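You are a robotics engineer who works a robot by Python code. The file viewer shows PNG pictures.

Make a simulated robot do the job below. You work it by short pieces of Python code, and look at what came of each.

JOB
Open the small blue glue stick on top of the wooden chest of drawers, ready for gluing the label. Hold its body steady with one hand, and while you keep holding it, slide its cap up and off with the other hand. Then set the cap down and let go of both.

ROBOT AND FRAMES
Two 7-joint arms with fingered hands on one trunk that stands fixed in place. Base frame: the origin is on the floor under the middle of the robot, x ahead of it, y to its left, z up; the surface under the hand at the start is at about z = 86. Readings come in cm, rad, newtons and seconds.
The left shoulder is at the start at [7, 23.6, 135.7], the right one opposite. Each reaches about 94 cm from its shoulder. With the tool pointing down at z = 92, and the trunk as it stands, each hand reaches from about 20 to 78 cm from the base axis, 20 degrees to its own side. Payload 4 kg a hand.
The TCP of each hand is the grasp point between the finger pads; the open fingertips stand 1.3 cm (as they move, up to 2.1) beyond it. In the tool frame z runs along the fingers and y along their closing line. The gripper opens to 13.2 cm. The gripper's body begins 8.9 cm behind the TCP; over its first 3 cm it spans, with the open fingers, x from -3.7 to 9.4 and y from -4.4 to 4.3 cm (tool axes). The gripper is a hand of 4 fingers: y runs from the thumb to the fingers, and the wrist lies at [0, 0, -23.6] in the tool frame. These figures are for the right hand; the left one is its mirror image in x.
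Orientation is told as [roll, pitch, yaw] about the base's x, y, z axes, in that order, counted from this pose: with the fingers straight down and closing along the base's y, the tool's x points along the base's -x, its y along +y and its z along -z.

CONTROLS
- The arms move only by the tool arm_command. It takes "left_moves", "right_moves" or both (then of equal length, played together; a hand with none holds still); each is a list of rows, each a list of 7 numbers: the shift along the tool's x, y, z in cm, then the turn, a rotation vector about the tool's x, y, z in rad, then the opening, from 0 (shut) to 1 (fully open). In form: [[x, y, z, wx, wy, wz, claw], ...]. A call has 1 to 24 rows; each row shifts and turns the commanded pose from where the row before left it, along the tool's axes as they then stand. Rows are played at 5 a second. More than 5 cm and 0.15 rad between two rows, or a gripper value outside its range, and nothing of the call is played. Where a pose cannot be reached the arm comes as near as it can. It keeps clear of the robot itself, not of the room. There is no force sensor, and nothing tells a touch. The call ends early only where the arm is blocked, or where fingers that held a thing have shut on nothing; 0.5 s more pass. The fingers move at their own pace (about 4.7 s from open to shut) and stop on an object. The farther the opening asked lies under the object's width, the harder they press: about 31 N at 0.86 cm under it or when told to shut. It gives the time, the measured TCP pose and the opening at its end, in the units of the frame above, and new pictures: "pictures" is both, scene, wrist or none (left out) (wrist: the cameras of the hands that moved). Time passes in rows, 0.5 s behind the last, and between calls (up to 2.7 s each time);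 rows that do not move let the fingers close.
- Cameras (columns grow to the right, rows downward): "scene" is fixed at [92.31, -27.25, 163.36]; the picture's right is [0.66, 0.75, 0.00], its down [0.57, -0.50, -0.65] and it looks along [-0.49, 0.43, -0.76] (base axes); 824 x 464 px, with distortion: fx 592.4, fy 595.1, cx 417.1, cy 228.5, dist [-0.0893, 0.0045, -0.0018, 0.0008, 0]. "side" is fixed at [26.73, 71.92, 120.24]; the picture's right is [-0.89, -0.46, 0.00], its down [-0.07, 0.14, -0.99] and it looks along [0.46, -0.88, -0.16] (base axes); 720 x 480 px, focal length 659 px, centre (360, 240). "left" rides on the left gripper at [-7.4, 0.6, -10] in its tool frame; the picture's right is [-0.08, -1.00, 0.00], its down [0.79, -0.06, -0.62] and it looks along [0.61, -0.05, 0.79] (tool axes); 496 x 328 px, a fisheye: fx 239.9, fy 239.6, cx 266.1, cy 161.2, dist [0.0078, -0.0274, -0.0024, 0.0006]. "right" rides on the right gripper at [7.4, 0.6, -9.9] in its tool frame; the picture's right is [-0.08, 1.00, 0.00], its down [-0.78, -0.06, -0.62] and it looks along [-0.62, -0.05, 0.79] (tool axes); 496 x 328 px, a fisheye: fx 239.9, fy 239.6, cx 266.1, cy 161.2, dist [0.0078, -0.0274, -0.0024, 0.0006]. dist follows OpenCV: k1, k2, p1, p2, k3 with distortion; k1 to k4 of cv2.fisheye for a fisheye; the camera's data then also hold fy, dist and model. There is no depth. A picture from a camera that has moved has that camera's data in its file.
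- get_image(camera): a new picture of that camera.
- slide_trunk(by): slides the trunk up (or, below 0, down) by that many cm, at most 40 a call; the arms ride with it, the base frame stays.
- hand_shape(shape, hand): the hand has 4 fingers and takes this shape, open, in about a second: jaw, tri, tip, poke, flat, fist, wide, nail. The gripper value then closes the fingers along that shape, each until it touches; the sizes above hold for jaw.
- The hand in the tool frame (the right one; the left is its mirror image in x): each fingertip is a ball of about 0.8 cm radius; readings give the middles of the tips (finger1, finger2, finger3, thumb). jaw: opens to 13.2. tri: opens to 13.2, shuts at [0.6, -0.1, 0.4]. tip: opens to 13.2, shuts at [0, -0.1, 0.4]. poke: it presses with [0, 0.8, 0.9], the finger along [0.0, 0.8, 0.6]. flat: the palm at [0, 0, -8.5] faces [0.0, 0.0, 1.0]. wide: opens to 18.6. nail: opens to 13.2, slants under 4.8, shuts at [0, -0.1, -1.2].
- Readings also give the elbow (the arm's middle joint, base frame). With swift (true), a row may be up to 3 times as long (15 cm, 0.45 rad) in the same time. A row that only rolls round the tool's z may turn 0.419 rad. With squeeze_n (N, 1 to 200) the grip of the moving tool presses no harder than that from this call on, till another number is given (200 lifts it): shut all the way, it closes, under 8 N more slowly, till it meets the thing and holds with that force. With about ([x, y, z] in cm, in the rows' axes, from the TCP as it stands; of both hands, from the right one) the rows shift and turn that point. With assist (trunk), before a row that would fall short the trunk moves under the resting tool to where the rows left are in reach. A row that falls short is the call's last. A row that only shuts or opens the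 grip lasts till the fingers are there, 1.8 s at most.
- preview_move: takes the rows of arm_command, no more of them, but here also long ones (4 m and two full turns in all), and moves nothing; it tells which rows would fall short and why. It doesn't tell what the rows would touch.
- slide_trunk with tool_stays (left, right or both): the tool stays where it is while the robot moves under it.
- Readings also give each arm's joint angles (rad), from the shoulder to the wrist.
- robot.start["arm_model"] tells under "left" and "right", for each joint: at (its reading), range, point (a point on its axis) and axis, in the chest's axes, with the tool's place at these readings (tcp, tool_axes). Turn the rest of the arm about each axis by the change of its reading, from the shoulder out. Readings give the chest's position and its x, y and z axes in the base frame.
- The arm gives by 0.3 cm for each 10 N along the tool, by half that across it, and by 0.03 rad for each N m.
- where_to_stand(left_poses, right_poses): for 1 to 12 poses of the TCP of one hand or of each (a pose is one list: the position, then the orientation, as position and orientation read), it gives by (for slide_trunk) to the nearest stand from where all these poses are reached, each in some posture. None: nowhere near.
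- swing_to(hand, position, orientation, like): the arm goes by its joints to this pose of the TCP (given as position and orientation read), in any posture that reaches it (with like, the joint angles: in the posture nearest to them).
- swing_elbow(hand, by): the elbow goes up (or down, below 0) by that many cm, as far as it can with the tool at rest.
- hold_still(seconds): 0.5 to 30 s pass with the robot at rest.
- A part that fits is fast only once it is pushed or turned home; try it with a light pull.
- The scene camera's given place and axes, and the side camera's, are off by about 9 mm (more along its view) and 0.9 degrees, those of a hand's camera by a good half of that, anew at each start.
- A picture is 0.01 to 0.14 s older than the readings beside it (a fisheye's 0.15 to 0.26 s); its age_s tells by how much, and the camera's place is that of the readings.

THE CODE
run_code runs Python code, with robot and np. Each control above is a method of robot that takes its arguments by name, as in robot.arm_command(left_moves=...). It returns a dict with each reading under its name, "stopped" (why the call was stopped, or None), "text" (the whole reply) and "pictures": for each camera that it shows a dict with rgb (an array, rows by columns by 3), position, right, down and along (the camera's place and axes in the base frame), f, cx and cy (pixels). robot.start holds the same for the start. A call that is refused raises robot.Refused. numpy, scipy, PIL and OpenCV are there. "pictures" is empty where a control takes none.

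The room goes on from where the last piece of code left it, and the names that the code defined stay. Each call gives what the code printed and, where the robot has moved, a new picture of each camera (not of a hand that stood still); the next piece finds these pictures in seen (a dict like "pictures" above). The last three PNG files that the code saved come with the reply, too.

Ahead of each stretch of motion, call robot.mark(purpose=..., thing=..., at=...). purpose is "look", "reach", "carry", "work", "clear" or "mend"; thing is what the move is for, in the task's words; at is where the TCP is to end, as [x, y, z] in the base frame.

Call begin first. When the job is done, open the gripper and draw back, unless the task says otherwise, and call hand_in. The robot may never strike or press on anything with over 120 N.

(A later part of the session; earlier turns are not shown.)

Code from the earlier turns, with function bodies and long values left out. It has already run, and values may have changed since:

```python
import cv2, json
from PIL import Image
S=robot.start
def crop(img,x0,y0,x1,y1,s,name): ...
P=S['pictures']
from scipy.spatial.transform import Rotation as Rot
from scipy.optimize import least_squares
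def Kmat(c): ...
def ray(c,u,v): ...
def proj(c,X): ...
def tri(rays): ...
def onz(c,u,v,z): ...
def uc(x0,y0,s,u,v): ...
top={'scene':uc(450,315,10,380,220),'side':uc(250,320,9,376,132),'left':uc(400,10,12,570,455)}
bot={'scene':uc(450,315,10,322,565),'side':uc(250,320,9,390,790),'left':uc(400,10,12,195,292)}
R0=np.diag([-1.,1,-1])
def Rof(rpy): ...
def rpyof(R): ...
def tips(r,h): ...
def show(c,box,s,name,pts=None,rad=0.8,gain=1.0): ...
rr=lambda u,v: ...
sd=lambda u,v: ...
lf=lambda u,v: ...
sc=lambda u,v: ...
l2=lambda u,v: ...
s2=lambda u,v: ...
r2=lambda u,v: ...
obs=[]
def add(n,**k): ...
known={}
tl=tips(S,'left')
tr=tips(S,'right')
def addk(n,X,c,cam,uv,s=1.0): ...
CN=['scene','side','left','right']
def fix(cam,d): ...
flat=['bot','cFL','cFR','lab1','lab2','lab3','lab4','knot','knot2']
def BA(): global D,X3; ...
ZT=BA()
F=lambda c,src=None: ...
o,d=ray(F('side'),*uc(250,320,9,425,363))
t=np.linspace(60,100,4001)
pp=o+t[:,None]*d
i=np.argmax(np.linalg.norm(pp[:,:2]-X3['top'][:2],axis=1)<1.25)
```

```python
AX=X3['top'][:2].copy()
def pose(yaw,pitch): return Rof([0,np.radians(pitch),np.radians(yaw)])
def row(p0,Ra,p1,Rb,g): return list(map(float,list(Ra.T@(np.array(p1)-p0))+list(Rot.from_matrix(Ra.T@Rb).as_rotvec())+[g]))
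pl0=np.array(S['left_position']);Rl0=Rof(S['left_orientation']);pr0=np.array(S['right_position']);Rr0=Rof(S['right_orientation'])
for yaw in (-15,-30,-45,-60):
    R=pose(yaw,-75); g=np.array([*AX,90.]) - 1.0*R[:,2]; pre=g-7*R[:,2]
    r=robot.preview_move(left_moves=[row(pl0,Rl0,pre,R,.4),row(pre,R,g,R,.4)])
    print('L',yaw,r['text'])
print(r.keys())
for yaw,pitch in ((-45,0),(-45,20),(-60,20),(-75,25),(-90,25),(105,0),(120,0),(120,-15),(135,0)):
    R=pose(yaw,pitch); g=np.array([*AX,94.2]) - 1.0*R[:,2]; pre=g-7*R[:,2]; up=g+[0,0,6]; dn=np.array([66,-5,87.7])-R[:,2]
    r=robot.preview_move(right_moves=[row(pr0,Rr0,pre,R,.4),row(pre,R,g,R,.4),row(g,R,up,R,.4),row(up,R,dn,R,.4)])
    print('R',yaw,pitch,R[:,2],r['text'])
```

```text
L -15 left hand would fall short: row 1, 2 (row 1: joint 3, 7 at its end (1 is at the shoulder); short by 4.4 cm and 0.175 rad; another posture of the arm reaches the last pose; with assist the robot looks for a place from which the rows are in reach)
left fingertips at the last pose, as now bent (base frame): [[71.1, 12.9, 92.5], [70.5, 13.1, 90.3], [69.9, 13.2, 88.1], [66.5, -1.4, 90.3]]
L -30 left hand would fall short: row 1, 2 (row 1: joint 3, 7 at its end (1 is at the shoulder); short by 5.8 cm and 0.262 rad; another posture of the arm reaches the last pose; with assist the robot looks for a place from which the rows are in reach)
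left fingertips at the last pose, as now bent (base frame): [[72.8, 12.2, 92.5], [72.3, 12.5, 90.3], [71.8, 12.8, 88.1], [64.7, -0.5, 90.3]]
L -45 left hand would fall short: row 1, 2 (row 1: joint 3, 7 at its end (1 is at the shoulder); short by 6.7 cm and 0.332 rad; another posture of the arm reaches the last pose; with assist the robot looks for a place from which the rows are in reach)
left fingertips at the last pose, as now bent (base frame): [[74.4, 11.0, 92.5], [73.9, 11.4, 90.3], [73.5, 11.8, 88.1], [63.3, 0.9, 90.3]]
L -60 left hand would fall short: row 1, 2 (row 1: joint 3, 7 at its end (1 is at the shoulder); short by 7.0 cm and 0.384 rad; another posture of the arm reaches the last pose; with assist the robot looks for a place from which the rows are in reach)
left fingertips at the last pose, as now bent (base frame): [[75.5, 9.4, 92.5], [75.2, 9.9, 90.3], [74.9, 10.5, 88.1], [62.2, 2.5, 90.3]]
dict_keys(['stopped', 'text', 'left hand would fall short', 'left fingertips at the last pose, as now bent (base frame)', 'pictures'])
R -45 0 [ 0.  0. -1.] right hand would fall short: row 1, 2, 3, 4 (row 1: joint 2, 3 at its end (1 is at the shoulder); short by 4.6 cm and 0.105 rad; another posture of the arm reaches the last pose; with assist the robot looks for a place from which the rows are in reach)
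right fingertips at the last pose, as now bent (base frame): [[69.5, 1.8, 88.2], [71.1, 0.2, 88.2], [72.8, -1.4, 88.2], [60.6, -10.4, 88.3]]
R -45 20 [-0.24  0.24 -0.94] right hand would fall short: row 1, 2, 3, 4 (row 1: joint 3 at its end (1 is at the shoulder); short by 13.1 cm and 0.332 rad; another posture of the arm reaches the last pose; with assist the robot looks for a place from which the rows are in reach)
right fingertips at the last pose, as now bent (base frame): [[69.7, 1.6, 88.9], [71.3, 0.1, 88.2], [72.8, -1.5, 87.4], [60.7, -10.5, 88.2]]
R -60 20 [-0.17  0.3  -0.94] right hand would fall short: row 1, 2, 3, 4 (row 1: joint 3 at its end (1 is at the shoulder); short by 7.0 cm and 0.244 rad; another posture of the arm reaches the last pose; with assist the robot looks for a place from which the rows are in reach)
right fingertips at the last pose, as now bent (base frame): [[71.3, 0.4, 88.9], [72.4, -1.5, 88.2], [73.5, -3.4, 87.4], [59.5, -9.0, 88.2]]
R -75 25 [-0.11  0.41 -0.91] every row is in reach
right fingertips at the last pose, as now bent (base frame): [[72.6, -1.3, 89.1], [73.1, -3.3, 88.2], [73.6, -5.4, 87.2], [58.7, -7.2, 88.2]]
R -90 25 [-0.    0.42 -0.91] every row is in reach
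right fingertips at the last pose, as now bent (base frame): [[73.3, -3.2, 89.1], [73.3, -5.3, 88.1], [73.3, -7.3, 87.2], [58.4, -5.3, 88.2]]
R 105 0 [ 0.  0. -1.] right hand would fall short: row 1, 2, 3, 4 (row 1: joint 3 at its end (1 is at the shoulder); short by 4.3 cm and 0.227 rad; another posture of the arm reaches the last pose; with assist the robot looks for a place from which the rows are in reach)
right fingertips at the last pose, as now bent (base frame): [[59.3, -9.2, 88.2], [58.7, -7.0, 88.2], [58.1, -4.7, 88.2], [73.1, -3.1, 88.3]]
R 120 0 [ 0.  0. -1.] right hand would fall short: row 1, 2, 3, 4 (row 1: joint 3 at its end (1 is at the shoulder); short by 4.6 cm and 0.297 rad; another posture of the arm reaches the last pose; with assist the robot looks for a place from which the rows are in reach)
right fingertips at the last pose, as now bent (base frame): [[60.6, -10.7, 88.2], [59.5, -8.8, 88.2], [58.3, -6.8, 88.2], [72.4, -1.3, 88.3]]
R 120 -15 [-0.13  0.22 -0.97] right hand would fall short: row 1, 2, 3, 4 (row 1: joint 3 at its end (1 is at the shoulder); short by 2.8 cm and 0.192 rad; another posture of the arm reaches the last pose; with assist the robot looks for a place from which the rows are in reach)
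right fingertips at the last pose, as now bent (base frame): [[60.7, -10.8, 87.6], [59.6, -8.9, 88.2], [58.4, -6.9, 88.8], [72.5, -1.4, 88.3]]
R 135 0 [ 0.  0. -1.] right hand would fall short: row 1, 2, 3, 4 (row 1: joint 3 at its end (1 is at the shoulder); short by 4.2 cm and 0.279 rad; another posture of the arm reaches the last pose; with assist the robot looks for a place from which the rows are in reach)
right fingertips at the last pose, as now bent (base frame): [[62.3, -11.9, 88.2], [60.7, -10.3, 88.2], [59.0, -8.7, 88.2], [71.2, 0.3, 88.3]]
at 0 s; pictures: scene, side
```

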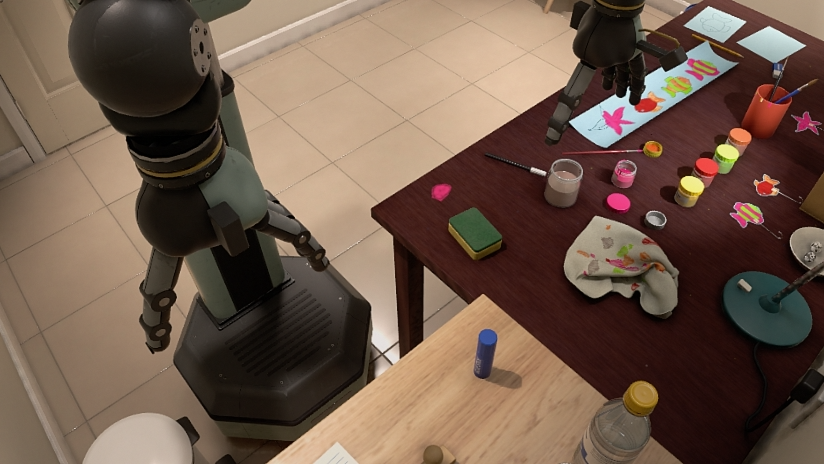

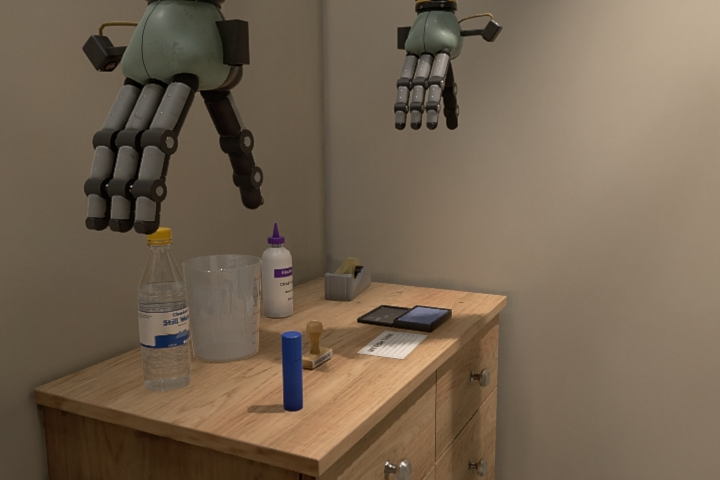

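```python
AM=S['arm_model']; CP=np.array(S['chest position']); CA=np.array(S['chest axes']).T
def rodr(a,t):
    K=np.array([[0,-a[2],a[1]],[a[2],0,-a[0]],[-a[1],a[0],0]]); return np.eye(3)+np.sin(t)*K+(1-np.cos(t))*K@K
AMn={h:{k:np.array(v,float) for k,v in AM[h].items()} for h in AM}
for h in AMn: AMn[h]['axis']/=np.linalg.norm(AMn[h]['axis'],axis=1)[:,None]
def FK(h,q,dz=0):
    m=AMn[h];R=CA.copy();t=CP+[0,0,dz];pts=[];axs=[]
    for i in range(7):
        p=m['point'][i];a=m['axis'][i];pts.append(R@p+t);axs.append(R@a)
        Ri=rodr(a,q[i]-m['at'][i]); t=t+R@(p-Ri@p); R=R@Ri
    return R@m['tcp']+t,R@m['tool_axes'].T,np.array(pts),np.array(axs)
def IK(h,p,R,q0,dz=0,it=60,cen=0.0):
    q=np.array(q0,float);rg=AMn[h]['range']
    for k in range(it):
        pp,RR,pts,axs=FK(h,q,dz)
        e=np.concatenate([(p-pp)/30,Rot.from_matrix(R@RR.T).as_rotvec()])
        if np.linalg.norm(e)<1e-3 and (cen==0 or k>it-5): break
        J=np.vstack([np.cross(axs,pp-pts).T/30,axs.T])
        Ji=J.T@np.linalg.inv(J@J.T+1e-3*np.eye(6)); dq=Ji@e
        if cen and k<it-8:
            mid=rg.mean(1);hw=(rg[:,1]-rg[:,0])/2; dq+=(np.eye(7)-Ji@J)@(-cen*((q-mid)/hw)**5)
        dq*=min(1,.4/np.abs(dq).max()); q=np.clip(q+dq,rg[:,0],rg[:,1])
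    return q,np.linalg.norm(e)
def marg(h,q): rg=AMn[h]['range']; return min((q-rg[:,0]).min(),(rg[:,1]-q).min())
print(FK('left',AMn['left']['at'])[0],FK('right',AMn['right']['at'])[0])
rng=np.random.default_rng(0)
def sols(h,p,R,dz,n=10):
    out=[];rg=AMn[h]['range']
    for k in range(n):
        q,e=IK(h,p,R,AMn[h]['at'] if k==0 else rng.uniform(rg[:,0],rg[:,1]),dz,cen=.5)
        if e<5e-3 and all(np.abs(q-o).max()>.9 for o in out): out.append(q)
    return out
for dz in (0,-15,-28):
  for yaw in (-20,-45,-70):
    R=pose(yaw,-75); g=np.array([*AX,90.]) - 1.0*R[:,2]
    for q in sols('left',g,R,dz): print('L',dz,yaw,q,round(marg('left',q),2),FK('left',q,dz)[2][3])
```

```text
[ 60.79  31.48 114.81] [ 59.87 -19.91 121.75]
L 0 -45 [ 0.29  0.23 -0.22  1.24 -0.67 -0.02  1.74] 0.63 [ 19.49  30.79 103.88]
L 0 -70 [ 0.93  0.21 -2.35  0.18  1.1   0.7  -2.62] 0.15 [ 33.24  28.43 113.24]
L 0 -70 [ 0.83  0.37 -0.94  0.63 -0.82  0.68  1.82] 0.59 [ 32.84  33.71 114.6 ]
L 0 -70 [ 0.8  -0.06  1.29  0.35 -1.06 -1.24  0.46] 0.31 [ 32.51  24.4  111.91]
L -15 -20 [ 1.67  0.46 -2.53  1.82  0.64 -0.91 -2.99] 0.02 [ 38.97  37.27 121.04]
L -15 -20 [ 0.16  0.18 -0.39  1.84 -0.06 -0.61  1.83] 0.59 [15.31 28.74 87.14]
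L -15 -45 [ 0.32  0.26 -0.13  1.63 -0.83 -0.31  2.04] 0.64 [20.43 32.1  89.59]
L -15 -70 [ 0.84  0.64 -0.88  1.25 -0.74  0.45  2.26] 0.73 [ 30.24  42.18 102.56]
L -28 -20 [ 1.87  0.66 -2.25  2.03  0.12 -0.89 -2.8 ] 0.2 [ 35.09  43.02 114.1 ]
L -28 -20 [ 0.31  0.1  -0.27  2.03 -0.28 -0.96  1.95] 0.49 [20.47 26.31 75.57]
L -28 -45 [-1.05  2.56  0.43  1.86  0.57 -0.26 -2.85] 0.0 [ 34.24  41.44 119.79]
L -28 -45 [ 0.51  0.31 -0.11  1.81 -1.03 -0.46  2.4 ] 0.44 [25.91 33.72 80.16]
L -28 -45 [ 2.06 -0.34  2.57  1.74  1.45 -0.79 -2.29] 0.0 [ 37.5   13.4  120.93]
L -28 -70 [ 0.89  0.6  -0.55  1.4  -1.04  0.25  2.36] 0.43 [31.59 41.69 90.92]
at 0 s; pictures: none, as the robot has not moved
```

```python
from scipy.spatial.transform import Slerp
def track(h,p,R,dz,n=8):
    q=AMn[h]['at'].copy();p0,Ra,_,_=FK(h,q,dz)
    sl=Slerp([0,1],Rot.from_matrix([Ra,R]));worst=0
    for t in np.linspace(0,1,n+1)[1:]:
        q,e=IK(h,p0+(p-p0)*t,sl(t).as_matrix(),q,dz,it=16 if t<1 else 40,cen=.15);worst=max(worst,e)
    return q,e,worst
import time;t0=time.time()
# az = direction (from the stick) in which the wrist lies, el = its elevation; up: camera on top
def appr(h,az,el,up=True):
    a,e=np.radians([az,el]);z=-np.array([np.cos(a)*np.cos(e),np.sin(a)*np.cos(e),np.sin(e)])
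    u=np.array([-np.cos(a)*np.sin(e),-np.sin(a)*np.sin(e),np.cos(e)])
    x=u*(1 if h=='right' else -1)*(1 if up else -1)
    return np.stack([x,np.cross(z,x),z],1)
for h,azs in (('left',(90,110,135,160,180)),('right',(180,205,230,255,280))):
  for dz in (0,-18):
    for up in (True,False):
      print(h,'dz',dz,'camera up' if up else 'camera down',azs)
      for el,z in ((15,90),(35,90),(50,94),(70,94)):
        s=''
        for az in azs:
            R=appr(h,az,el,up);q,e,w=track(h,np.array([*AX,z])-R[:,2],R,dz,5)
            s+='  %5.2f/%4.2f q7 %5.2f'%(marg(h,q) if e<.005 else -e,w,q[6])
        print('   el',el,s)
print(time.time()-t0)
```

```text
left dz 0 camera up (90, 110, 135, 160, 180)
   el 15   -0.61/0.61 q7 -3.00   0.18/0.02 q7 -2.76  -0.02/0.03 q7 -3.00  -0.01/0.01 q7 -3.00  -0.02/0.02 q7 -2.16
   el 35   -0.04/0.04 q7 -3.00  -0.02/0.02 q7 -3.00   0.00/0.00 q7 -3.00   0.27/0.00 q7 -2.73   0.44/0.00 q7 -2.27
   el 50   -0.23/0.23 q7 -3.00  -0.03/0.03 q7 -3.00   0.11/0.00 q7 -2.89   0.45/0.00 q7 -2.55   0.59/0.00 q7 -2.16
   el 70   -0.40/0.40 q7 -3.00   0.00/0.00 q7 -3.00   0.20/0.00 q7 -2.80   0.53/0.00 q7 -2.48   0.40/0.00 q7 -2.16
left dz 0 camera down (90, 110, 135, 160, 180)
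   el 15   -0.10/0.10 q7 -0.56   0.69/0.00 q7 -1.12   0.99/0.00 q7 -0.79   0.90/0.00 q7 -0.79  -1.31/1.31 q7 -3.00
   el 35    0.39/0.00 q7 -0.76   0.80/0.00 q7 -0.88   1.04/0.00 q7 -0.54   0.95/0.00 q7 -0.38  -1.78/1.78 q7 -3.00
   el 50    0.53/0.00 q7 -1.03   0.62/0.00 q7 -0.67   0.75/0.00 q7 -0.24   0.74/0.00 q7  0.18  -1.85/1.85 q7 -3.00
   el 70    0.39/0.00 q7 -0.93   0.40/0.00 q7 -0.54   0.42/0.00 q7 -0.04   0.37/0.00 q7  0.46  -1.92/1.92 q7 -3.00
left dz -18 camera up (90, 110, 135, 160, 180)
   el 15    0.32/0.02 q7 -2.49  -0.01/0.05 q7 -3.00  -0.04/0.04 q7 -3.00   0.05/0.00 q7 -2.96   0.36/0.00 q7 -1.89
   el 35   -0.01/0.01 q7 -2.95  -0.01/0.02 q7 -3.00   0.04/0.00 q7 -2.97   0.44/0.00 q7 -2.57   0.41/0.00 q7 -1.93
   el 50   -0.11/0.11 q7 -3.00   0.00/0.00 q7 -3.00   0.20/0.00 q7 -2.81   0.54/0.00 q7 -2.35   0.32/0.00 q7 -1.84
   el 70   -0.27/0.27 q7 -3.00   0.03/0.00 q7 -2.97   0.26/0.00 q7 -2.74   0.40/0.00 q7 -2.35   0.30/0.00 q7 -2.00
left dz -18 camera down (90, 110, 135, 160, 180)
   el 15    0.63/0.00 q7 -1.02   0.84/0.00 q7 -0.74   0.77/0.00 q7 -0.48   0.62/0.00 q7 -0.60  -1.16/1.16 q7 -3.00
   el 35    0.52/0.00 q7 -0.93   0.69/0.00 q7 -0.54   0.79/0.00 q7 -0.16   0.66/0.00 q7  0.23  -1.59/1.59 q7 -3.00
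   el 50    0.44/0.00 q7 -0.79   0.51/0.00 q7 -0.38   0.53/0.00 q7  0.12   0.41/0.00 q7  0.70  -1.61/1.61 q7 -3.00
   el 70    0.32/0.00 q7 -0.74   0.33/0.00 q7 -0.32   0.33/0.00 q7  0.21   0.29/0.00 q7  0.72  -1.65/1.65 q7 -3.00
right dz 0 camera up (180, 205, 230, 255, 280)
   el 15    0.31/0.00 q7  2.03   0.58/0.00 q7  2.03   0.69/0.00 q7  2.05   0.44/0.00 q7  1.97  -0.21/0.21 q7  2.61
   el 35    0.38/0.00 q7  2.07   0.55/0.00 q7  2.08   0.67/0.00 q7  2.19   0.61/0.00 q7  2.05  -0.09/0.09 q7  2.76
   el 50    0.35/0.00 q7  2.14   0.40/0.00 q7  2.16   0.52/0.00 q7  2.39   0.45/0.00 q7  2.25   0.26/0.00 q7  2.60
   el 70    0.17/0.12 q7  2.24   0.21/0.00 q7  2.32   0.25/0.00 q7  2.57   0.25/0.00 q7  2.40   0.02/0.00 q7  2.68
right dz 0 camera down (180, 205, 230, 255, 280)
   el 15    0.24/0.00 q7  0.74   0.70/0.00 q7 -0.49   0.81/0.00 q7 -0.52   0.63/0.00 q7 -0.62  -0.23/0.23 q7 -0.53
   el 35    0.48/0.00 q7  0.68   0.74/0.00 q7 -0.09   0.82/0.00 q7 -0.38   0.69/0.00 q7 -0.66  -0.11/0.11 q7 -0.39
   el 50    0.44/0.00 q7  0.92   0.66/0.00 q7  0.35   0.74/0.00 q7 -0.13   0.64/0.00 q7 -0.56   0.24/0.00 q7 -0.47
   el 70    0.25/0.00 q7  0.88   0.38/0.00 q7  0.46   0.41/0.00 q7 -0.02   0.30/0.00 q7 -0.49   0.00/0.00 q7 -0.40
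right dz -18 camera up (180, 205, 230, 255, 280)
   el 15    0.27/0.00 q7  1.87   0.70/0.00 q7  2.10   0.69/0.00 q7  2.31   0.61/0.00 q7  2.20   0.32/0.00 q7  2.45
   el 35    0.50/0.00 q7  2.17   0.44/0.00 q7  2.15   0.45/0.00 q7  2.55   0.45/0.00 q7  2.40   0.45/0.00 q7  2.24
   el 50    0.31/0.35 q7  2.28   0.12/0.07 q7  2.16   0.06/0.00 q7  2.94   0.28/0.00 q7  2.59   0.39/0.00 q7  2.28
   el 70    0.07/0.46 q7  2.31  -0.07/0.09 q7  2.18  -0.02/0.02 q7  3.00   0.14/0.00 q7  2.60   0.18/0.00 q7  2.48
right dz -18 camera down (180, 205, 230, 255, 280)
   el 15    0.48/0.00 q7  1.16   0.76/0.00 q7 -0.30   0.87/0.00 q7 -0.35   0.94/0.00 q7 -0.46   0.43/0.00 q7 -0.49
   el 35    0.27/0.00 q7  1.33   0.81/0.00 q7  0.43   0.91/0.00 q7 -0.05   0.86/0.00 q7 -0.41   0.52/0.00 q7 -0.72
   el 50    0.26/0.00 q7  1.37   0.47/0.00 q7  0.76   0.60/0.00 q7  0.19   0.60/0.00 q7 -0.30   0.44/0.00 q7 -0.71
   el 70    0.23/0.00 q7  1.14   0.32/0.00 q7  0.70   0.37/0.00 q7  0.21   0.38/0.00 q7 -0.29   0.18/0.00 q7 -0.54
2.968224287033081
at 0 s; pictures: none, as the robot has not moved
```

```python
def prev(h,poses,dz):
    p,R=(pl0,Rl0) if h=='left' else (pr0,Rr0);rows=[]
    for p1,R1 in poses:
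        p1=np.array(p1)-[0,0,dz];rows.append(row(p,R,p1,R1,.4));p,R=p1,R1
    t=robot.preview_move(**{h+'_moves':rows})['text'].split('\n')[0]
    return 'OK' if 'every row' in t else t[25:110]
for dz in (0,-12):
  for az in (160,170,180):
    for el in (18,28):
        R=appr('left',az,el);g=np.array([*AX,90.])-R[:,2];pre=g-6*R[:,2]+[0,0,1]
        q,e,w=track('left',g,R,dz)
        print('L',dz,az,el,prev('left',[(pre,R),(g,R)],dz),q,round(marg('left',q),2),FK('left',q,dz)[2][3])
  for az in (250,265):
    for el in (40,52):
        R=appr('right',az,el);g=np.array([*AX,94.2])-R[:,2];pre=g-6*R[:,2];dn=np.array([66,-4,87.7])-R[:,2]
        q,e,w=track('right',g,R,dz)
        print('R',dz,az,el,prev('right',[(pre,R),(g,R),(g+[0,0,6],R),(dn,R)],dz),q,round(marg('right',q),2),FK('right',q,dz)[2][3])
```

```text
L 0 160 18 t: row 1, 2 (row 1: joint 3, 7 at its end (1 is at the shoulder); short by 3.2 cm and [ 1.31  0.34 -2.52  1.43  0.72 -0.8  -2.99] 0.01 [ 38.54  33.38 124.67]
L 0 160 28 OK [ 1.41  0.4  -2.42  1.54  0.34 -0.75 -2.82] 0.15 [ 38.96  35.06 128.07]
L 0 170 18 t: row 1 (row 1: joint 3, 7 at its end (1 is at the shoulder); short by 1.7 cm and 0. [ 1.36  0.23 -2.57  1.45  0.58 -1.07 -2.76] 0.0 [ 39.82  29.71 125.81]
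L 0 170 28 OK [ 1.43  0.31 -2.4   1.54  0.16 -0.96 -2.58] 0.17 [ 39.93  32.2  128.43]
L 0 180 18 OK [ 1.41  0.11 -2.52  1.44 -0.01 -1.26 -2.2 ] 0.05 [ 40.77  25.43 127.44]
L 0 180 28 OK [ 1.4   0.24 -2.29  1.5  -0.19 -1.11 -2.27] 0.28 [ 40.34  29.53 127.62]
R 0 250 40 OK [ 0.96  0.27 -0.97  1.01 -0.91 -0.05  2.21] 0.56 [ 35.8  -30.51 117.34]
R 0 250 52 OK [ 1.09  0.19 -1.06  0.91 -1.04 -0.16  2.31] 0.42 [ 38.29 -27.46 120.89]
R 0 265 40 OK [ 1.21  0.13 -1.37  0.57 -0.95  0.47  2.06] 0.51 [ 39.75 -24.98 123.96]
R 0 265 52 OK [ 1.3   0.05 -1.47  0.54 -1.03  0.36  2.14] 0.43 [ 40.58 -22.16 126.65]
L -12 160 18 t: row 1 (row 1: joint 3, 7 at its end (1 is at the shoulder); short by 0.9 cm and 0. [ 1.62  0.46 -2.5   1.78  0.56 -0.88 -2.94] 0.06 [ 39.01  37.13 122.59]
L -12 160 28 OK [ 1.63  0.55 -2.27  1.82  0.05 -0.8  -2.75] 0.25 [ 37.81  39.71 123.47]
L -12 170 18 OK [ 1.7   0.29 -2.55  1.79  0.25 -1.15 -2.51] 0.01 [ 40.75  31.75 125.52]
L -12 170 28 OK [ 1.63  0.46 -2.21  1.81 -0.2  -0.99 -2.46] 0.36 [ 39.2   36.73 123.5 ]
L -12 180 18 OK [ 1.63  0.25 -2.31  1.74 -0.43 -1.29 -2.01] 0.26 [ 41.23  29.74 123.43]
L -12 180 28 OK [ 1.54  0.38 -2.02  1.75 -0.64 -1.14 -2.12] 0.54 [ 40.15  33.78 121.03]
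R -12 250 40 OK [ 1.1   0.35 -0.95  1.22 -1.06 -0.09  2.46] 0.41 [ 37.67 -32.94 110.1 ]
R -12 250 52 OK [ 1.29  0.26 -1.12  1.09 -1.18 -0.1   2.58] 0.29 [ 40.23 -29.73 115.37]
R -12 265 40 OK [ 1.33  0.27 -1.26  0.9  -1.07  0.36  2.26] 0.4 [ 40.4  -30.02 116.32]
R -12 265 52 OK [ 1.46  0.17 -1.42  0.82 -1.15  0.33  2.34] 0.32 [ 41.51 -26.44 120.37]
at 0 s; pictures: scene, side
```

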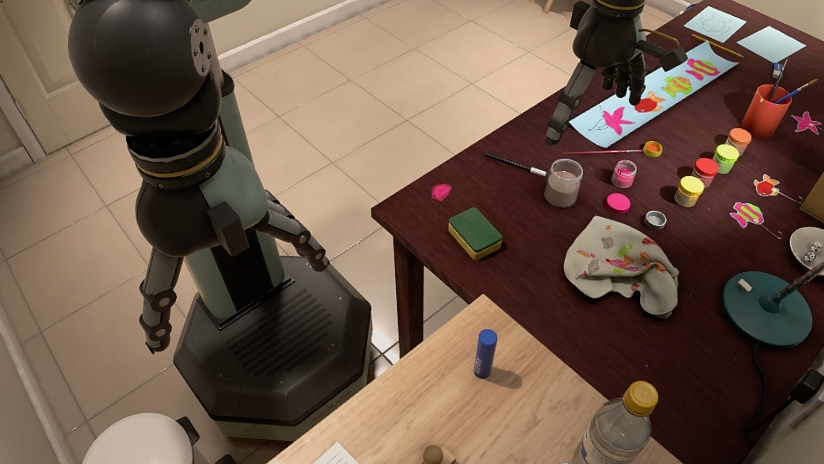

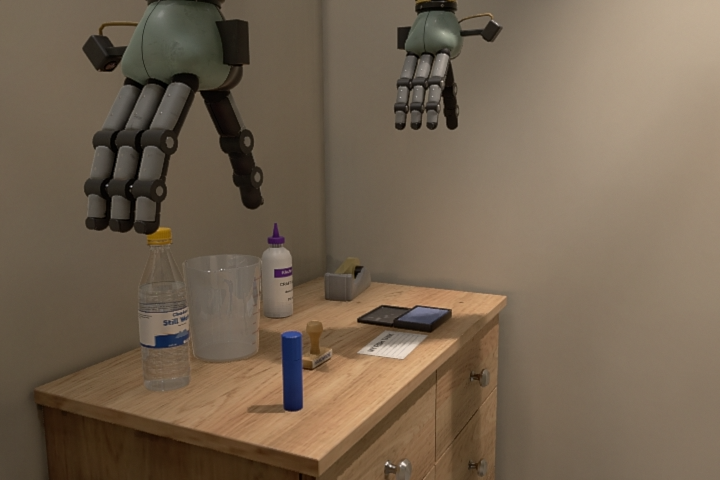

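```python
def prev2(L,Rr,g=.3):
    out={}
    for h,poses,(p,R) in (('left',L,(pl0,Rl0)),('right',Rr,(pr0,Rr0))):
        rows=[]
        for p1,R1 in poses: rows.append(row(p,R,p1,R1,g));p,R=np.array(p1),R1
        out[h+'_moves']=rows
    return [l for l in robot.preview_move(**out)['text'].split('\n') if 'fingertips' not in l]
for (al,ell,zl),(ar,elr,zr) in (((175,27,90),(260,48,94.2)),((172,28,90),(255,45,94.2)),((178,25,90),(265,45,94.2)),((145,50,94.2),(222,15,90)),((150,55,94.2),(225,15,90))):
    A=appr('left',al,ell);B=appr('right',ar,elr);a=np.array([*AX,zl])-A[:,2];b=np.array([*AX,zr])-B[:,2]
    ua=a+[0,0,6*(zl>92)];ub=b+[0,0,6*(zr>92)]
    print(al,ar,prev2([(a-6*A[:,2],A),(a,A),(ua,A)],[(b-6*B[:,2],B),(b,B),(ub,B)]))
```

```text
175 260 ['every row is in reach']
172 255 ['every row is in reach']
178 265 ['every row is in reach']
145 222 ['every row is in reach']
150 225 ['every row is in reach']
at 0 s; pictures: scene, side
```

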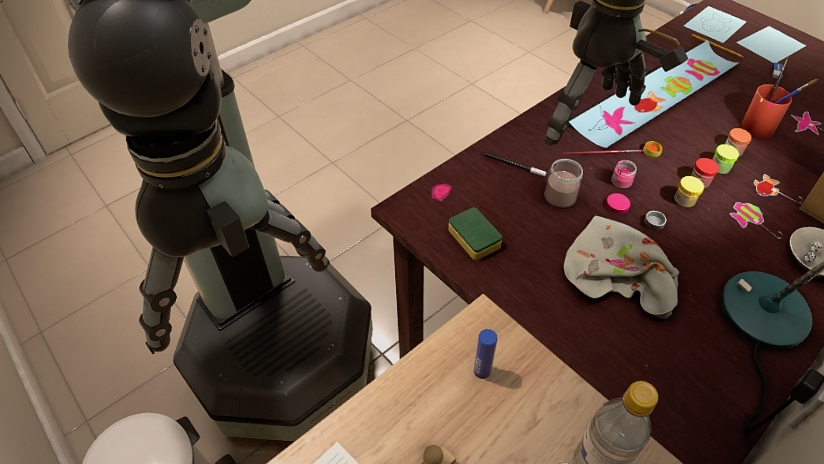

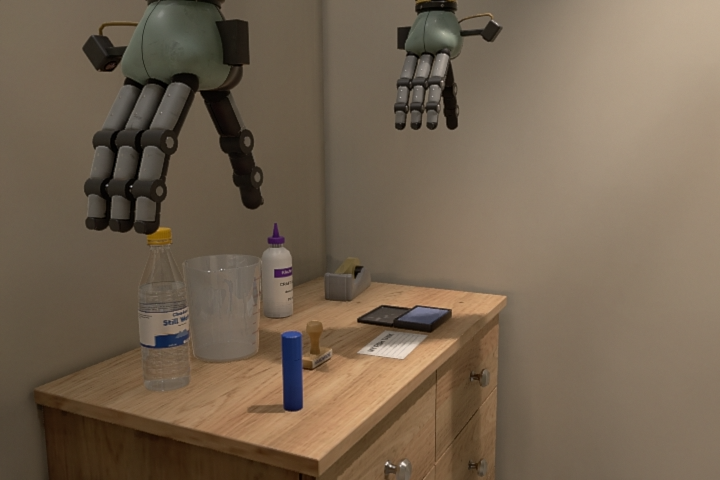

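```python
robot.mark(purpose='reach',thing='body of the small blue glue stick',at=[68.3,5.9,90.4])
r=robot.hand_shape(shape='tip',hand='left')
r=robot.hand_shape(shape='tip',hand='right')
print(r['text'])
```

```text
time: 1.8
left_position: [61.39, 31.6, 114.54]
left_orientation: [-0.003, 0.002, 0.0]
left_width: 13.19
left_shape: tip
left_fingertips: [[-2.33, 10.14, -1.12], [0.01, 7.39, 0.55], [2.27, 10.13, -1.05], [0.02, -7.56, 0.43]]
left_joint angles: [2.026, 0.644, -2.054, 1.337, -1.463, 0.394, -2.515]
left_elbow: [33.84, 42.51, 147.33]
right_position: [60.44, -19.83, 121.62]
right_orientation: [0.0, 0.001, 0.0]
right_width: 13.19
right_shape: tip
right_fingertips: [[2.31, 10.0, -1.02], [-0.01, 7.35, 0.49], [-2.26, 10.05, -0.99], [0.03, -7.65, 0.36]]
right_joint angles: [2.166, 0.417, -2.07, 1.37, -1.463, 0.571, 0.848]
right_elbow: [35.2, -34.9, 152.98]
trunk travel left (down, up): [-83.6, 10.4]
chest position: [0.49, 0.04, 135.56]
chest axes: [[1.0, 0.0, -0.0043], [0.0, 1.0, -0.0005], [0.0043, 0.0005, 1.0]]
at 2 s; pictures: scene, side
```

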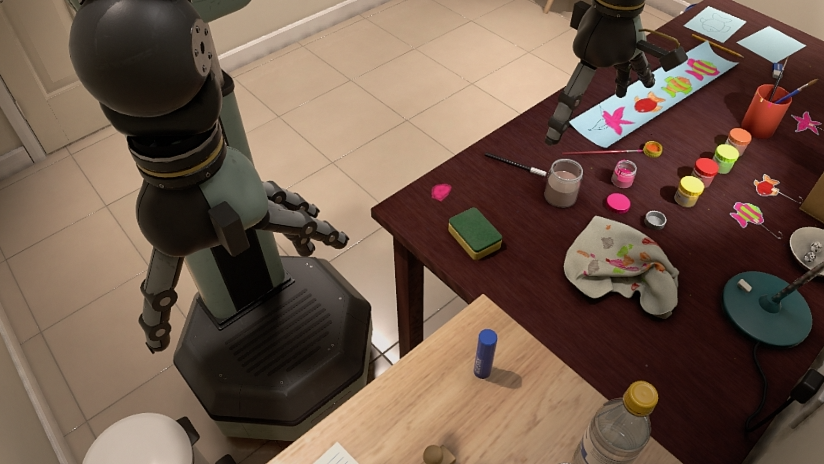

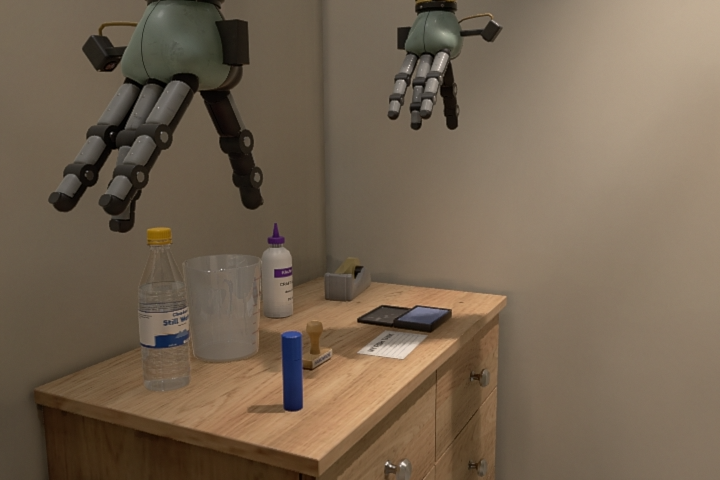

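```python
LAST=r
def hand_pts(h,w):
    out=[]
    def seg(a,b,r,n=5):
        for t in np.linspace(0,1,n): out.append([*(np.array(a)*(1-t)+np.array(b)*t),r])
    y=w/2+.85
    for s in (1,-1):
        seg([0,s*y,.9],[0,s*(y+1.0),-1.2],.95);seg([0,s*(y+1.0),-1.2],[0,s*(y*.5+3.2),-4.6],1.1);seg([0,s*(y*.5+3.2),-4.6],[0,s*3,-9],1.1)
    for x in (2.3,-2.3): seg([x,10.1,-1.05],[x,3,-9],1.05,10)
    for x in (-1.8,0,1.8):
        for yy in (-2.2,0,2.2): seg([x,yy,-11],[x,yy,-16],2.3,3)
    seg([-4,0,-11],[-4,0,-14],1.3,3)
    seg([0,0,-19],[0,0,-26],4.5,3); out.append([8,.6,-10.6,2.0]); seg([4,.6,-11],[7,.6,-11],1,3); seg([4,.6,-13],[8,.6,-13],.6,4)
    o=np.array(out)
    if h=='left': o[:,0]*=-1
    return o
def world(h,p,R,w): o=hand_pts(h,w); return np.c_[o[:,:3]@R.T+p,o[:,3]]
def gap(a,b):
    d=np.linalg.norm(a[:,None,:3]-b[None,:,:3],axis=2)-a[:,None,3]-b[None,:,3];i,j=np.unravel_index(d.argmin(),d.shape);return round(d.min(),1),a[i,:3]
OB={'stamp':(74.8,-9.3,1.4,92.3),'stampbase':(74.7,-9.3,3.3,87.5),'bottle':(89,6.7,3.5,107.6),'jug':(91,-8.4,7,101.5),'pva':(95,-29.4,3,103.5)}
def obgap(a):
    o={}
    for n,(x,y,rad,zt) in OB.items():
        dh=np.maximum(np.hypot(a[:,0]-x,a[:,1]-y)-rad,0);dv=np.maximum(a[:,2]-zt,0);o[n]=round(float((np.hypot(dh,dv)-a[:,3]).min()),1)
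    o['top']=round(float((np.sqrt(np.maximum(59.8-a[:,0],0)**2+np.maximum(a[:,1]-15.9,0)**2+np.maximum(a[:,2]-ZT,0)**2)-a[:,3]).min()),1)
    return o
for al,ell in ((172,28),(176,25),(180,22)):
  for ar,elr in ((255,50),(265,50),(265,58),(275,52)):
    A=appr('left',al,ell);B=appr('right',ar,elr);a=np.array([*AX,89.9])-.9*A[:,2];b=np.array([*AX,94.2])-.9*B[:,2]
    wa=world('left',a,A,2.5);wb=world('right',b,B,5)
    print(al,ell,ar,elr,gap(wa,wb),obgap(wa)['top'],obgap(world('right',b-5*B[:,2],B,5)),round(marg('left',track('left',a,A,0)[0]),2),round(marg('right',track('right',b,B,0)[0]),2))
for ar,elr,xy in ((265,52,(65,-10)),(240,52,(65,-8)),(230,52,(65,-7)),(225,52,(65,-6)),(215,52,(66,-5))):
    B=appr('right',ar,elr);b=np.array([*xy,87.65])-.9*B[:,2];wb=world('right',b,B,5)
    print('down',ar,xy,gap(world('left',a,A,5),wb),obgap(wb))
```

```text
172 28 255 50 (np.float64(1.2), array([59.32,  5.04, 97.08])) 1.7 {'stamp': 7.0, 'stampbase': 10.1, 'bottle': 7.8, 'jug': 6.7, 'pva': 27.9, 'top': 10.9} 0.18 0.44
172 28 265 50 (np.float64(1.8), array([61.96,  3.23, 93.51])) 1.7 {'stamp': 8.3, 'stampbase': 10.9, 'bottle': 6.4, 'jug': 6.2, 'pva': 27.2, 'top': 10.9} 0.18 0.45
172 28 265 58 (np.float64(1.8), array([59.32,  5.04, 97.08])) 1.7 {'stamp': 9.4, 'stampbase': 11.9, 'bottle': 5.9, 'jug': 6.4, 'pva': 28.9, 'top': 11.4} 0.18 0.37
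172 28 275 52 (np.float64(1.6), array([62.88,  2.78, 93.  ])) 1.7 {'stamp': 9.8, 'stampbase': 12.3, 'bottle': 5.3, 'jug': 6.4, 'pva': 25.6, 'top': 11.1} 0.18 0.32
176 25 255 50 (np.float64(1.5), array([59.04,  4.37, 96.56])) 1.5 {'stamp': 7.0, 'stampbase': 10.1, 'bottle': 7.8, 'jug': 6.7, 'pva': 27.9, 'top': 10.9} 0.15 0.44
176 25 265 50 (np.float64(2.0), array([59.04,  4.37, 96.56])) 1.5 {'stamp': 8.3, 'stampbase': 10.9, 'bottle': 6.4, 'jug': 6.2, 'pva': 27.2, 'top': 10.9} 0.15 0.45
176 25 265 58 (np.float64(2.0), array([ 62.21,   6.96, 102.01])) 1.5 {'stamp': 9.4, 'stampbase': 11.9, 'bottle': 5.9, 'jug': 6.4, 'pva': 28.9, 'top': 11.4} 0.15 0.37
176 25 275 52 (np.float64(2.0), array([62.95,  2.36, 92.69])) 1.5 {'stamp': 9.8, 'stampbase': 12.3, 'bottle': 5.3, 'jug': 6.4, 'pva': 25.6, 'top': 11.1} 0.15 0.32
180 22 255 50 (np.float64(1.6), array([ 61.53,   6.47, 101.63])) 1.4 {'stamp': 7.0, 'stampbase': 10.1, 'bottle': 7.8, 'jug': 6.7, 'pva': 27.9, 'top': 10.9} 0.14 0.44
180 22 265 50 (np.float64(2.3), array([58.84,  3.67, 96.03])) 1.4 {'stamp': 8.3, 'stampbase': 10.9, 'bottle': 6.4, 'jug': 6.2, 'pva': 27.2, 'top': 10.9} 0.14 0.45
180 22 265 58 (np.float64(1.8), array([ 61.53,   6.47, 101.63])) 1.4 {'stamp': 9.4, 'stampbase': 11.9, 'bottle': 5.9, 'jug': 6.4, 'pva': 28.9, 'top': 11.4} 0.14 0.37
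180 22 275 52 (np.float64(2.4), array([63.08,  1.93, 92.37])) 1.4 {'stamp': 9.8, 'stampbase': 12.3, 'bottle': 5.3, 'jug': 6.4, 'pva': 25.6, 'top': 11.1} 0.14 0.32
down 265 (65, -10) (np.float64(9.7), array([64.1 ,  0.99, 91.96])) {'stamp': -1.1, 'stampbase': 0.3, 'bottle': 17.4, 'jug': 7.9, 'pva': 21.4, 'top': 0.6}
down 240 (65, -8) (np.float64(6.7), array([64.1 ,  0.99, 91.96])) {'stamp': 0.9, 'stampbase': 2.1, 'bottle': 19.8, 'jug': 9.4, 'pva': 22.5, 'top': 0.6}
down 230 (65, -7) (np.float64(5.3), array([64.1 ,  0.99, 91.96])) {'stamp': 1.6, 'stampbase': 2.1, 'bottle': 20.8, 'jug': 10.4, 'pva': 23.3, 'top': 0.6}
down 225 (65, -6) (np.float64(4.1), array([64.1 ,  0.99, 91.96])) {'stamp': 1.6, 'stampbase': 2.1, 'bottle': 20.9, 'jug': 10.9, 'pva': 23.9, 'top': 0.6}
down 215 (66, -5) (np.float64(2.3), array([64.1 ,  0.99, 91.96])) {'stamp': 2.0, 'stampbase': 2.2, 'bottle': 21.0, 'jug': 11.2, 'pva': 24.0, 'top': 0.6}
at 2 s; pictures: none, as the robot has not moved
```

```python
for ar,elr in ((222,12),(232,12),(240,12),(250,15)):
  for al,ell in ((140,50),(148,50),(148,58),(156,52)):
    A=appr('left',al,ell);B=appr('right',ar,elr);a=np.array([*AX,94.2])-.9*A[:,2];b=np.array([*AX,90.1])-.9*B[:,2]
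    wa=world('left',a,A,5);wb=world('right',b,B,2.5)
    og=[obgap(world('right',b-k*B[:,2],B,5)) for k in (0,2,4,6)]
    print(ar,elr,al,ell,gap(wa,wb),{k:min(o[k] for o in og) for k in ('stamp','stampbase','top')},round(marg('left',track('left',a,A,0)[0]),2),round(marg('right',track('right',b,B,0)[0]),2))
B=appr('right',226,12);b=np.array([*AX,90.1])-.9*B[:,2];wb=world('right',b,B,5)
stick=np.array([[*AX,z,1.25] for z in np.linspace(87,94.5,8)])
for al,ell,xy in ((148,52,(76,11.5)),(148,52,(77,11)),(140,52,(77,10.5)),(148,52,(64,11.5)),(148,52,(66,12))):
    A=appr('left',al,ell);a=np.array([*xy,87.65])-.9*A[:,2];wa=world('left',a,A,4.5)
    print('down',al,xy,gap(wa,wb)[0],gap(wa,stick)[0],obgap(wa),round(marg('left',track('left',a,A,0)[0]),2))
```

```text
222 12 140 50 (np.float64(2.5), array([67.04,  3.3 , 94.2 ])) {'stamp': 2.5, 'stampbase': 1.1, 'top': 1.2} 0.16 0.64
222 12 148 50 (np.float64(2.0), array([63.61,  3.61, 98.41])) {'stamp': 2.5, 'stampbase': 1.1, 'top': 1.2} 0.27 0.64
222 12 148 58 (np.float64(1.7), array([64.14,  3.28, 98.86])) {'stamp': 2.5, 'stampbase': 1.1, 'top': 1.2} 0.32 0.64
222 12 156 52 (np.float64(1.4), array([64.12,  2.79, 98.53])) {'stamp': 2.5, 'stampbase': 1.1, 'top': 1.2} 0.4 0.64
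232 12 140 50 (np.float64(2.8), array([67.04,  3.3 , 94.2 ])) {'stamp': 1.2, 'stampbase': 0.8, 'top': 1.2} 0.16 0.66
232 12 148 50 (np.float64(2.6), array([67.42,  3.03, 94.2 ])) {'stamp': 1.2, 'stampbase': 0.8, 'top': 1.2} 0.27 0.66
232 12 148 58 (np.float64(2.4), array([64.14,  3.28, 98.86])) {'stamp': 1.2, 'stampbase': 0.8, 'top': 1.2} 0.32 0.66
232 12 156 52 (np.float64(2.1), array([64.12,  2.79, 98.53])) {'stamp': 1.2, 'stampbase': 0.8, 'top': 1.2} 0.4 0.66
240 12 140 50 (np.float64(2.4), array([67.04,  3.3 , 94.2 ])) {'stamp': 0.7, 'stampbase': 1.0, 'top': 1.2} 0.16 0.65
240 12 148 50 (np.float64(2.8), array([67.42,  3.03, 94.2 ])) {'stamp': 0.7, 'stampbase': 1.0, 'top': 1.2} 0.27 0.65
240 12 148 58 (np.float64(2.8), array([67.42,  3.03, 94.2 ])) {'stamp': 0.7, 'stampbase': 1.0, 'top': 1.2} 0.32 0.65
240 12 156 52 (np.float64(2.6), array([67.83,  2.81, 94.2 ])) {'stamp': 0.7, 'stampbase': 1.0, 'top': 1.2} 0.4 0.65
250 15 140 50 (np.float64(2.0), array([67.04,  3.3 , 94.2 ])) {'stamp': 0.6, 'stampbase': 1.5, 'top': 1.3} 0.16 0.61
250 15 148 50 (np.float64(2.3), array([67.42,  3.03, 94.2 ])) {'stamp': 0.6, 'stampbase': 1.5, 'top': 1.3} 0.27 0.61
250 15 148 58 (np.float64(2.3), array([67.42,  3.03, 94.2 ])) {'stamp': 0.6, 'stampbase': 1.5, 'top': 1.3} 0.32 0.61
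250 15 156 52 (np.float64(2.6), array([67.83,  2.81, 94.2 ])) {'stamp': 0.6, 'stampbase': 1.5, 'top': 1.3} 0.4 0.61
down 148 (76, 11.5) 2.3 1.3 {'stamp': 15.6, 'stampbase': 13.8, 'bottle': 9.0, 'jug': 16.0, 'pva': 39.5, 'top': 0.6} 0.22
down 148 (77, 11) 3.0 1.4 {'stamp': 15.0, 'stampbase': 13.2, 'bottle': 7.9, 'jug': 15.0, 'pva': 38.6, 'top': 0.6} 0.23
down 140 (77, 10.5) 3.0 1.5 {'stamp': 15.0, 'stampbase': 13.2, 'bottle': 7.3, 'jug': 15.0, 'pva': 38.6, 'top': 0.6} 0.17
down 148 (64, 11.5) 1.6 5.3 {'stamp': 19.7, 'stampbase': 17.7, 'bottle': 18.6, 'jug': 25.4, 'pva': 46.4, 'top': 0.6} 0.14
down 148 (66, 12) 0.7 3.8 {'stamp': 19.0, 'stampbase': 17.1, 'bottle': 17.3, 'jug': 24.1, 'pva': 45.5, 'top': 0.6} 0.15
at 2 s; pictures: none, as the robot has not moved
```

```python
CMD={'left':[np.array([61.4,31.59,114.55]),R0.copy()],'right':[np.array([60.45,-19.85,121.63]),R0.copy()]}
def ease(n,k=.35):
    t=(np.arange(n)+.5)/n;v=np.minimum(1,np.minimum(t,1-t)/k);v=np.sin(v*np.pi/2);return np.cumsum(v)/v.sum()
def path(h,p1,R1,n,g,via=None,k=.35):
    p0,Ra=CMD[h];R1=Ra if R1 is None else R1;sl=Slerp([0,1],Rot.from_matrix([Ra,R1]));out=[]
    cps=[p0]+[np.array(v,float) for v in (via or [])]+[np.array(p1,float)]
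    for s in np.clip(ease(n,k),0,1):
        c=list(cps)
        while len(c)>1: c=[c[i]*(1-s)+c[i+1]*s for i in range(len(c)-1)]
        out.append((c[0],sl(s).as_matrix(),g))
    return out
def rows_of(h,pp):
    p,R=CMD[h];o=[]
    for p1,R1,g in pp: o.append(row(p,R,p1,R1,g));p,R=p1,R1
    return o
def go(pictures='none',squeeze_n=None,**pp):
    global LAST
    kw={h+'_moves':rows_of(h,v) for h,v in pp.items()}
    if squeeze_n: kw['squeeze_n']=squeeze_n
    if pictures!='none': kw['pictures']=pictures
    r=robot.arm_command(**kw);LAST=r
    for h,v in pp.items(): CMD[h]=[v[-1][0],v[-1][1]]
    rep(r);return r
def rep(r):
    print('t',r['time'],'stopped',r['stopped'],'chest',r['chest position'])
    for h in ('left','right'):
        print(h,r[h+'_position'],'err',np.array(r[h+'_position'])-CMD[h][0],'deg',np.degrees(Rot.from_matrix(Rof(r[h+'_orientation'])@CMD[h][1].T).as_rotvec()),'w',r[h+'_width'],r[h+'_fingertips'][1],r[h+'_fingertips'][3],r[h+'_joint angles'])
RL=appr('left',177,26);RR=appr('right',267,50)
GL=np.array([*AX,89.9])-.9*RL[:,2];GR=np.array([*AX,94.2])-.9*RR[:,2]
G0=5.0/13.2
pL=path('left',GL-5*RL[:,2],RL,18,G0,via=[GL-11*RL[:,2]+[0,4,3]]);pR=path('right',GR-5.5*RR[:,2],RR,18,G0,via=[GR-14*RR[:,2]])
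mg=[];og=[]
for i,(a,b) in enumerate(zip(pL,pR)):
    w=max(5,13.2-2.6*.2*i);wa=world('left',a[0],a[1],w);wb=world('right',b[0],b[1],w)
    mg.append((gap(wa,wb)[0],gap(wa,stick)[0],gap(wb,stick)[0],min(obgap(wa).values()),min(obgap(wb).values())))
mg=np.array(mg).min(0);print(mg)
t=robot.preview_move(left_moves=rows_of('left',pL),right_moves=rows_of('right',pR))['text'];print(t)
if 'every row' in t and mg.min()>2:
    robot.mark(purpose='reach',thing='body of the small blue glue stick',at=[round(float(v),1) for v in GL])
    r=go(left=pL,right=pR)
```

```text
[4.2 3.4 4.  3.8 6. ]
every row is in reach
left fingertips at the last pose, as now bent (base frame): [[64.3, 16.1, 95.2], [64.5, 13.4, 92.4], [62.2, 16.3, 91.1], [63.7, -1.5, 92.5]]
right fingertips at the last pose, as now bent (base frame): [[78.9, 2.3, 101.4], [76.3, 1.7, 98.7], [78.7, -1.2, 98.4], [61.3, 2.4, 98.8]]
t 6.7 stopped None chest [0.59, -0.05, 135.51]
left [63.83, 6.11, 92.67] err [-0.07 -0.04  0.18] deg [ 0.08 -0.    0.23] w 4.89 [0.05, 3.26, 0.52] [0.06, -3.51, 0.46] [1.541, 0.188, -2.45, 1.726, -0.298, -1.243, -2.009]
right [68.94, 1.75, 99.2] err [-0.04 -0.01  0.1 ] deg [-0.06  0.    0.07] w 5.0 [0.01, 3.27, 0.49] [-0.03, -3.52, 0.3] [1.344, 0.243, -1.456, 0.824, -1.052, 0.367, 2.215]
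at 7 s; pictures: scene, right, left, side
```

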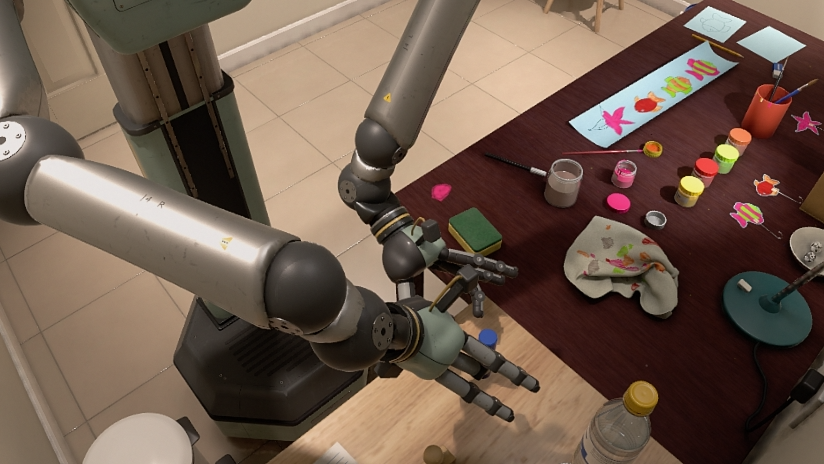

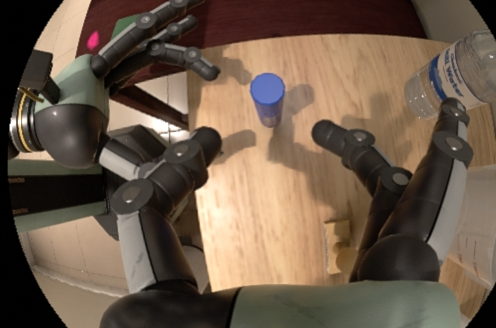

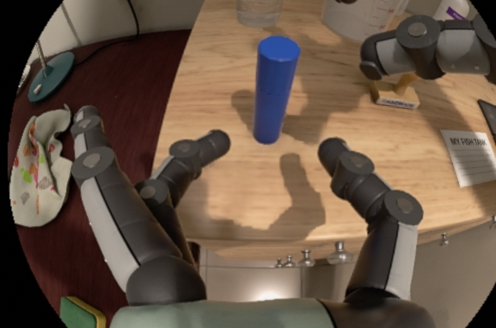

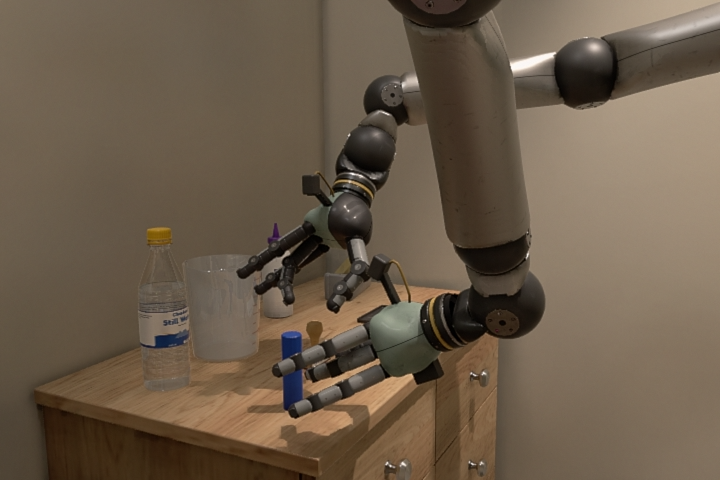

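```python
P1=dict(seen);S1=LAST
T=np.vstack([tips(S1,'left'),tips(S1,'right')])
def show2(c,box,s,name,pts=None,rings=(),gain=1.3,ax=None):
    show(c,box,s,name,pts,gain=gain);im=np.array(Image.open(name));ax=AX if ax is None else ax
    for z in rings:
        a=np.linspace(0,2*np.pi,28,endpoint=False)
        for u,v in proj(c,np.c_[ax[0]+1.25*np.cos(a),ax[1]+1.25*np.sin(a),np.full(28,z)]):
            cv2.circle(im,(int(round((u-box[0]+.5)*s-.5)),int(round((v-box[1]+.5)*s-.5))),1,(255,255,0),-1)
    Image.fromarray(im).save(name)
show2(F('left',P1),(180,10,420,200),5,'a.png',T,(ZT,92.6,95.53))
show2(F('right',P1),(170,40,370,180),6,'b.png',T,(ZT,92.6,95.53))
show2(F('side',P1),(220,240,420,430),5,'c.png',T,(ZT,92.6,95.53))
```

```text
at 7 s; pictures: a.png, b.png, c.png
```

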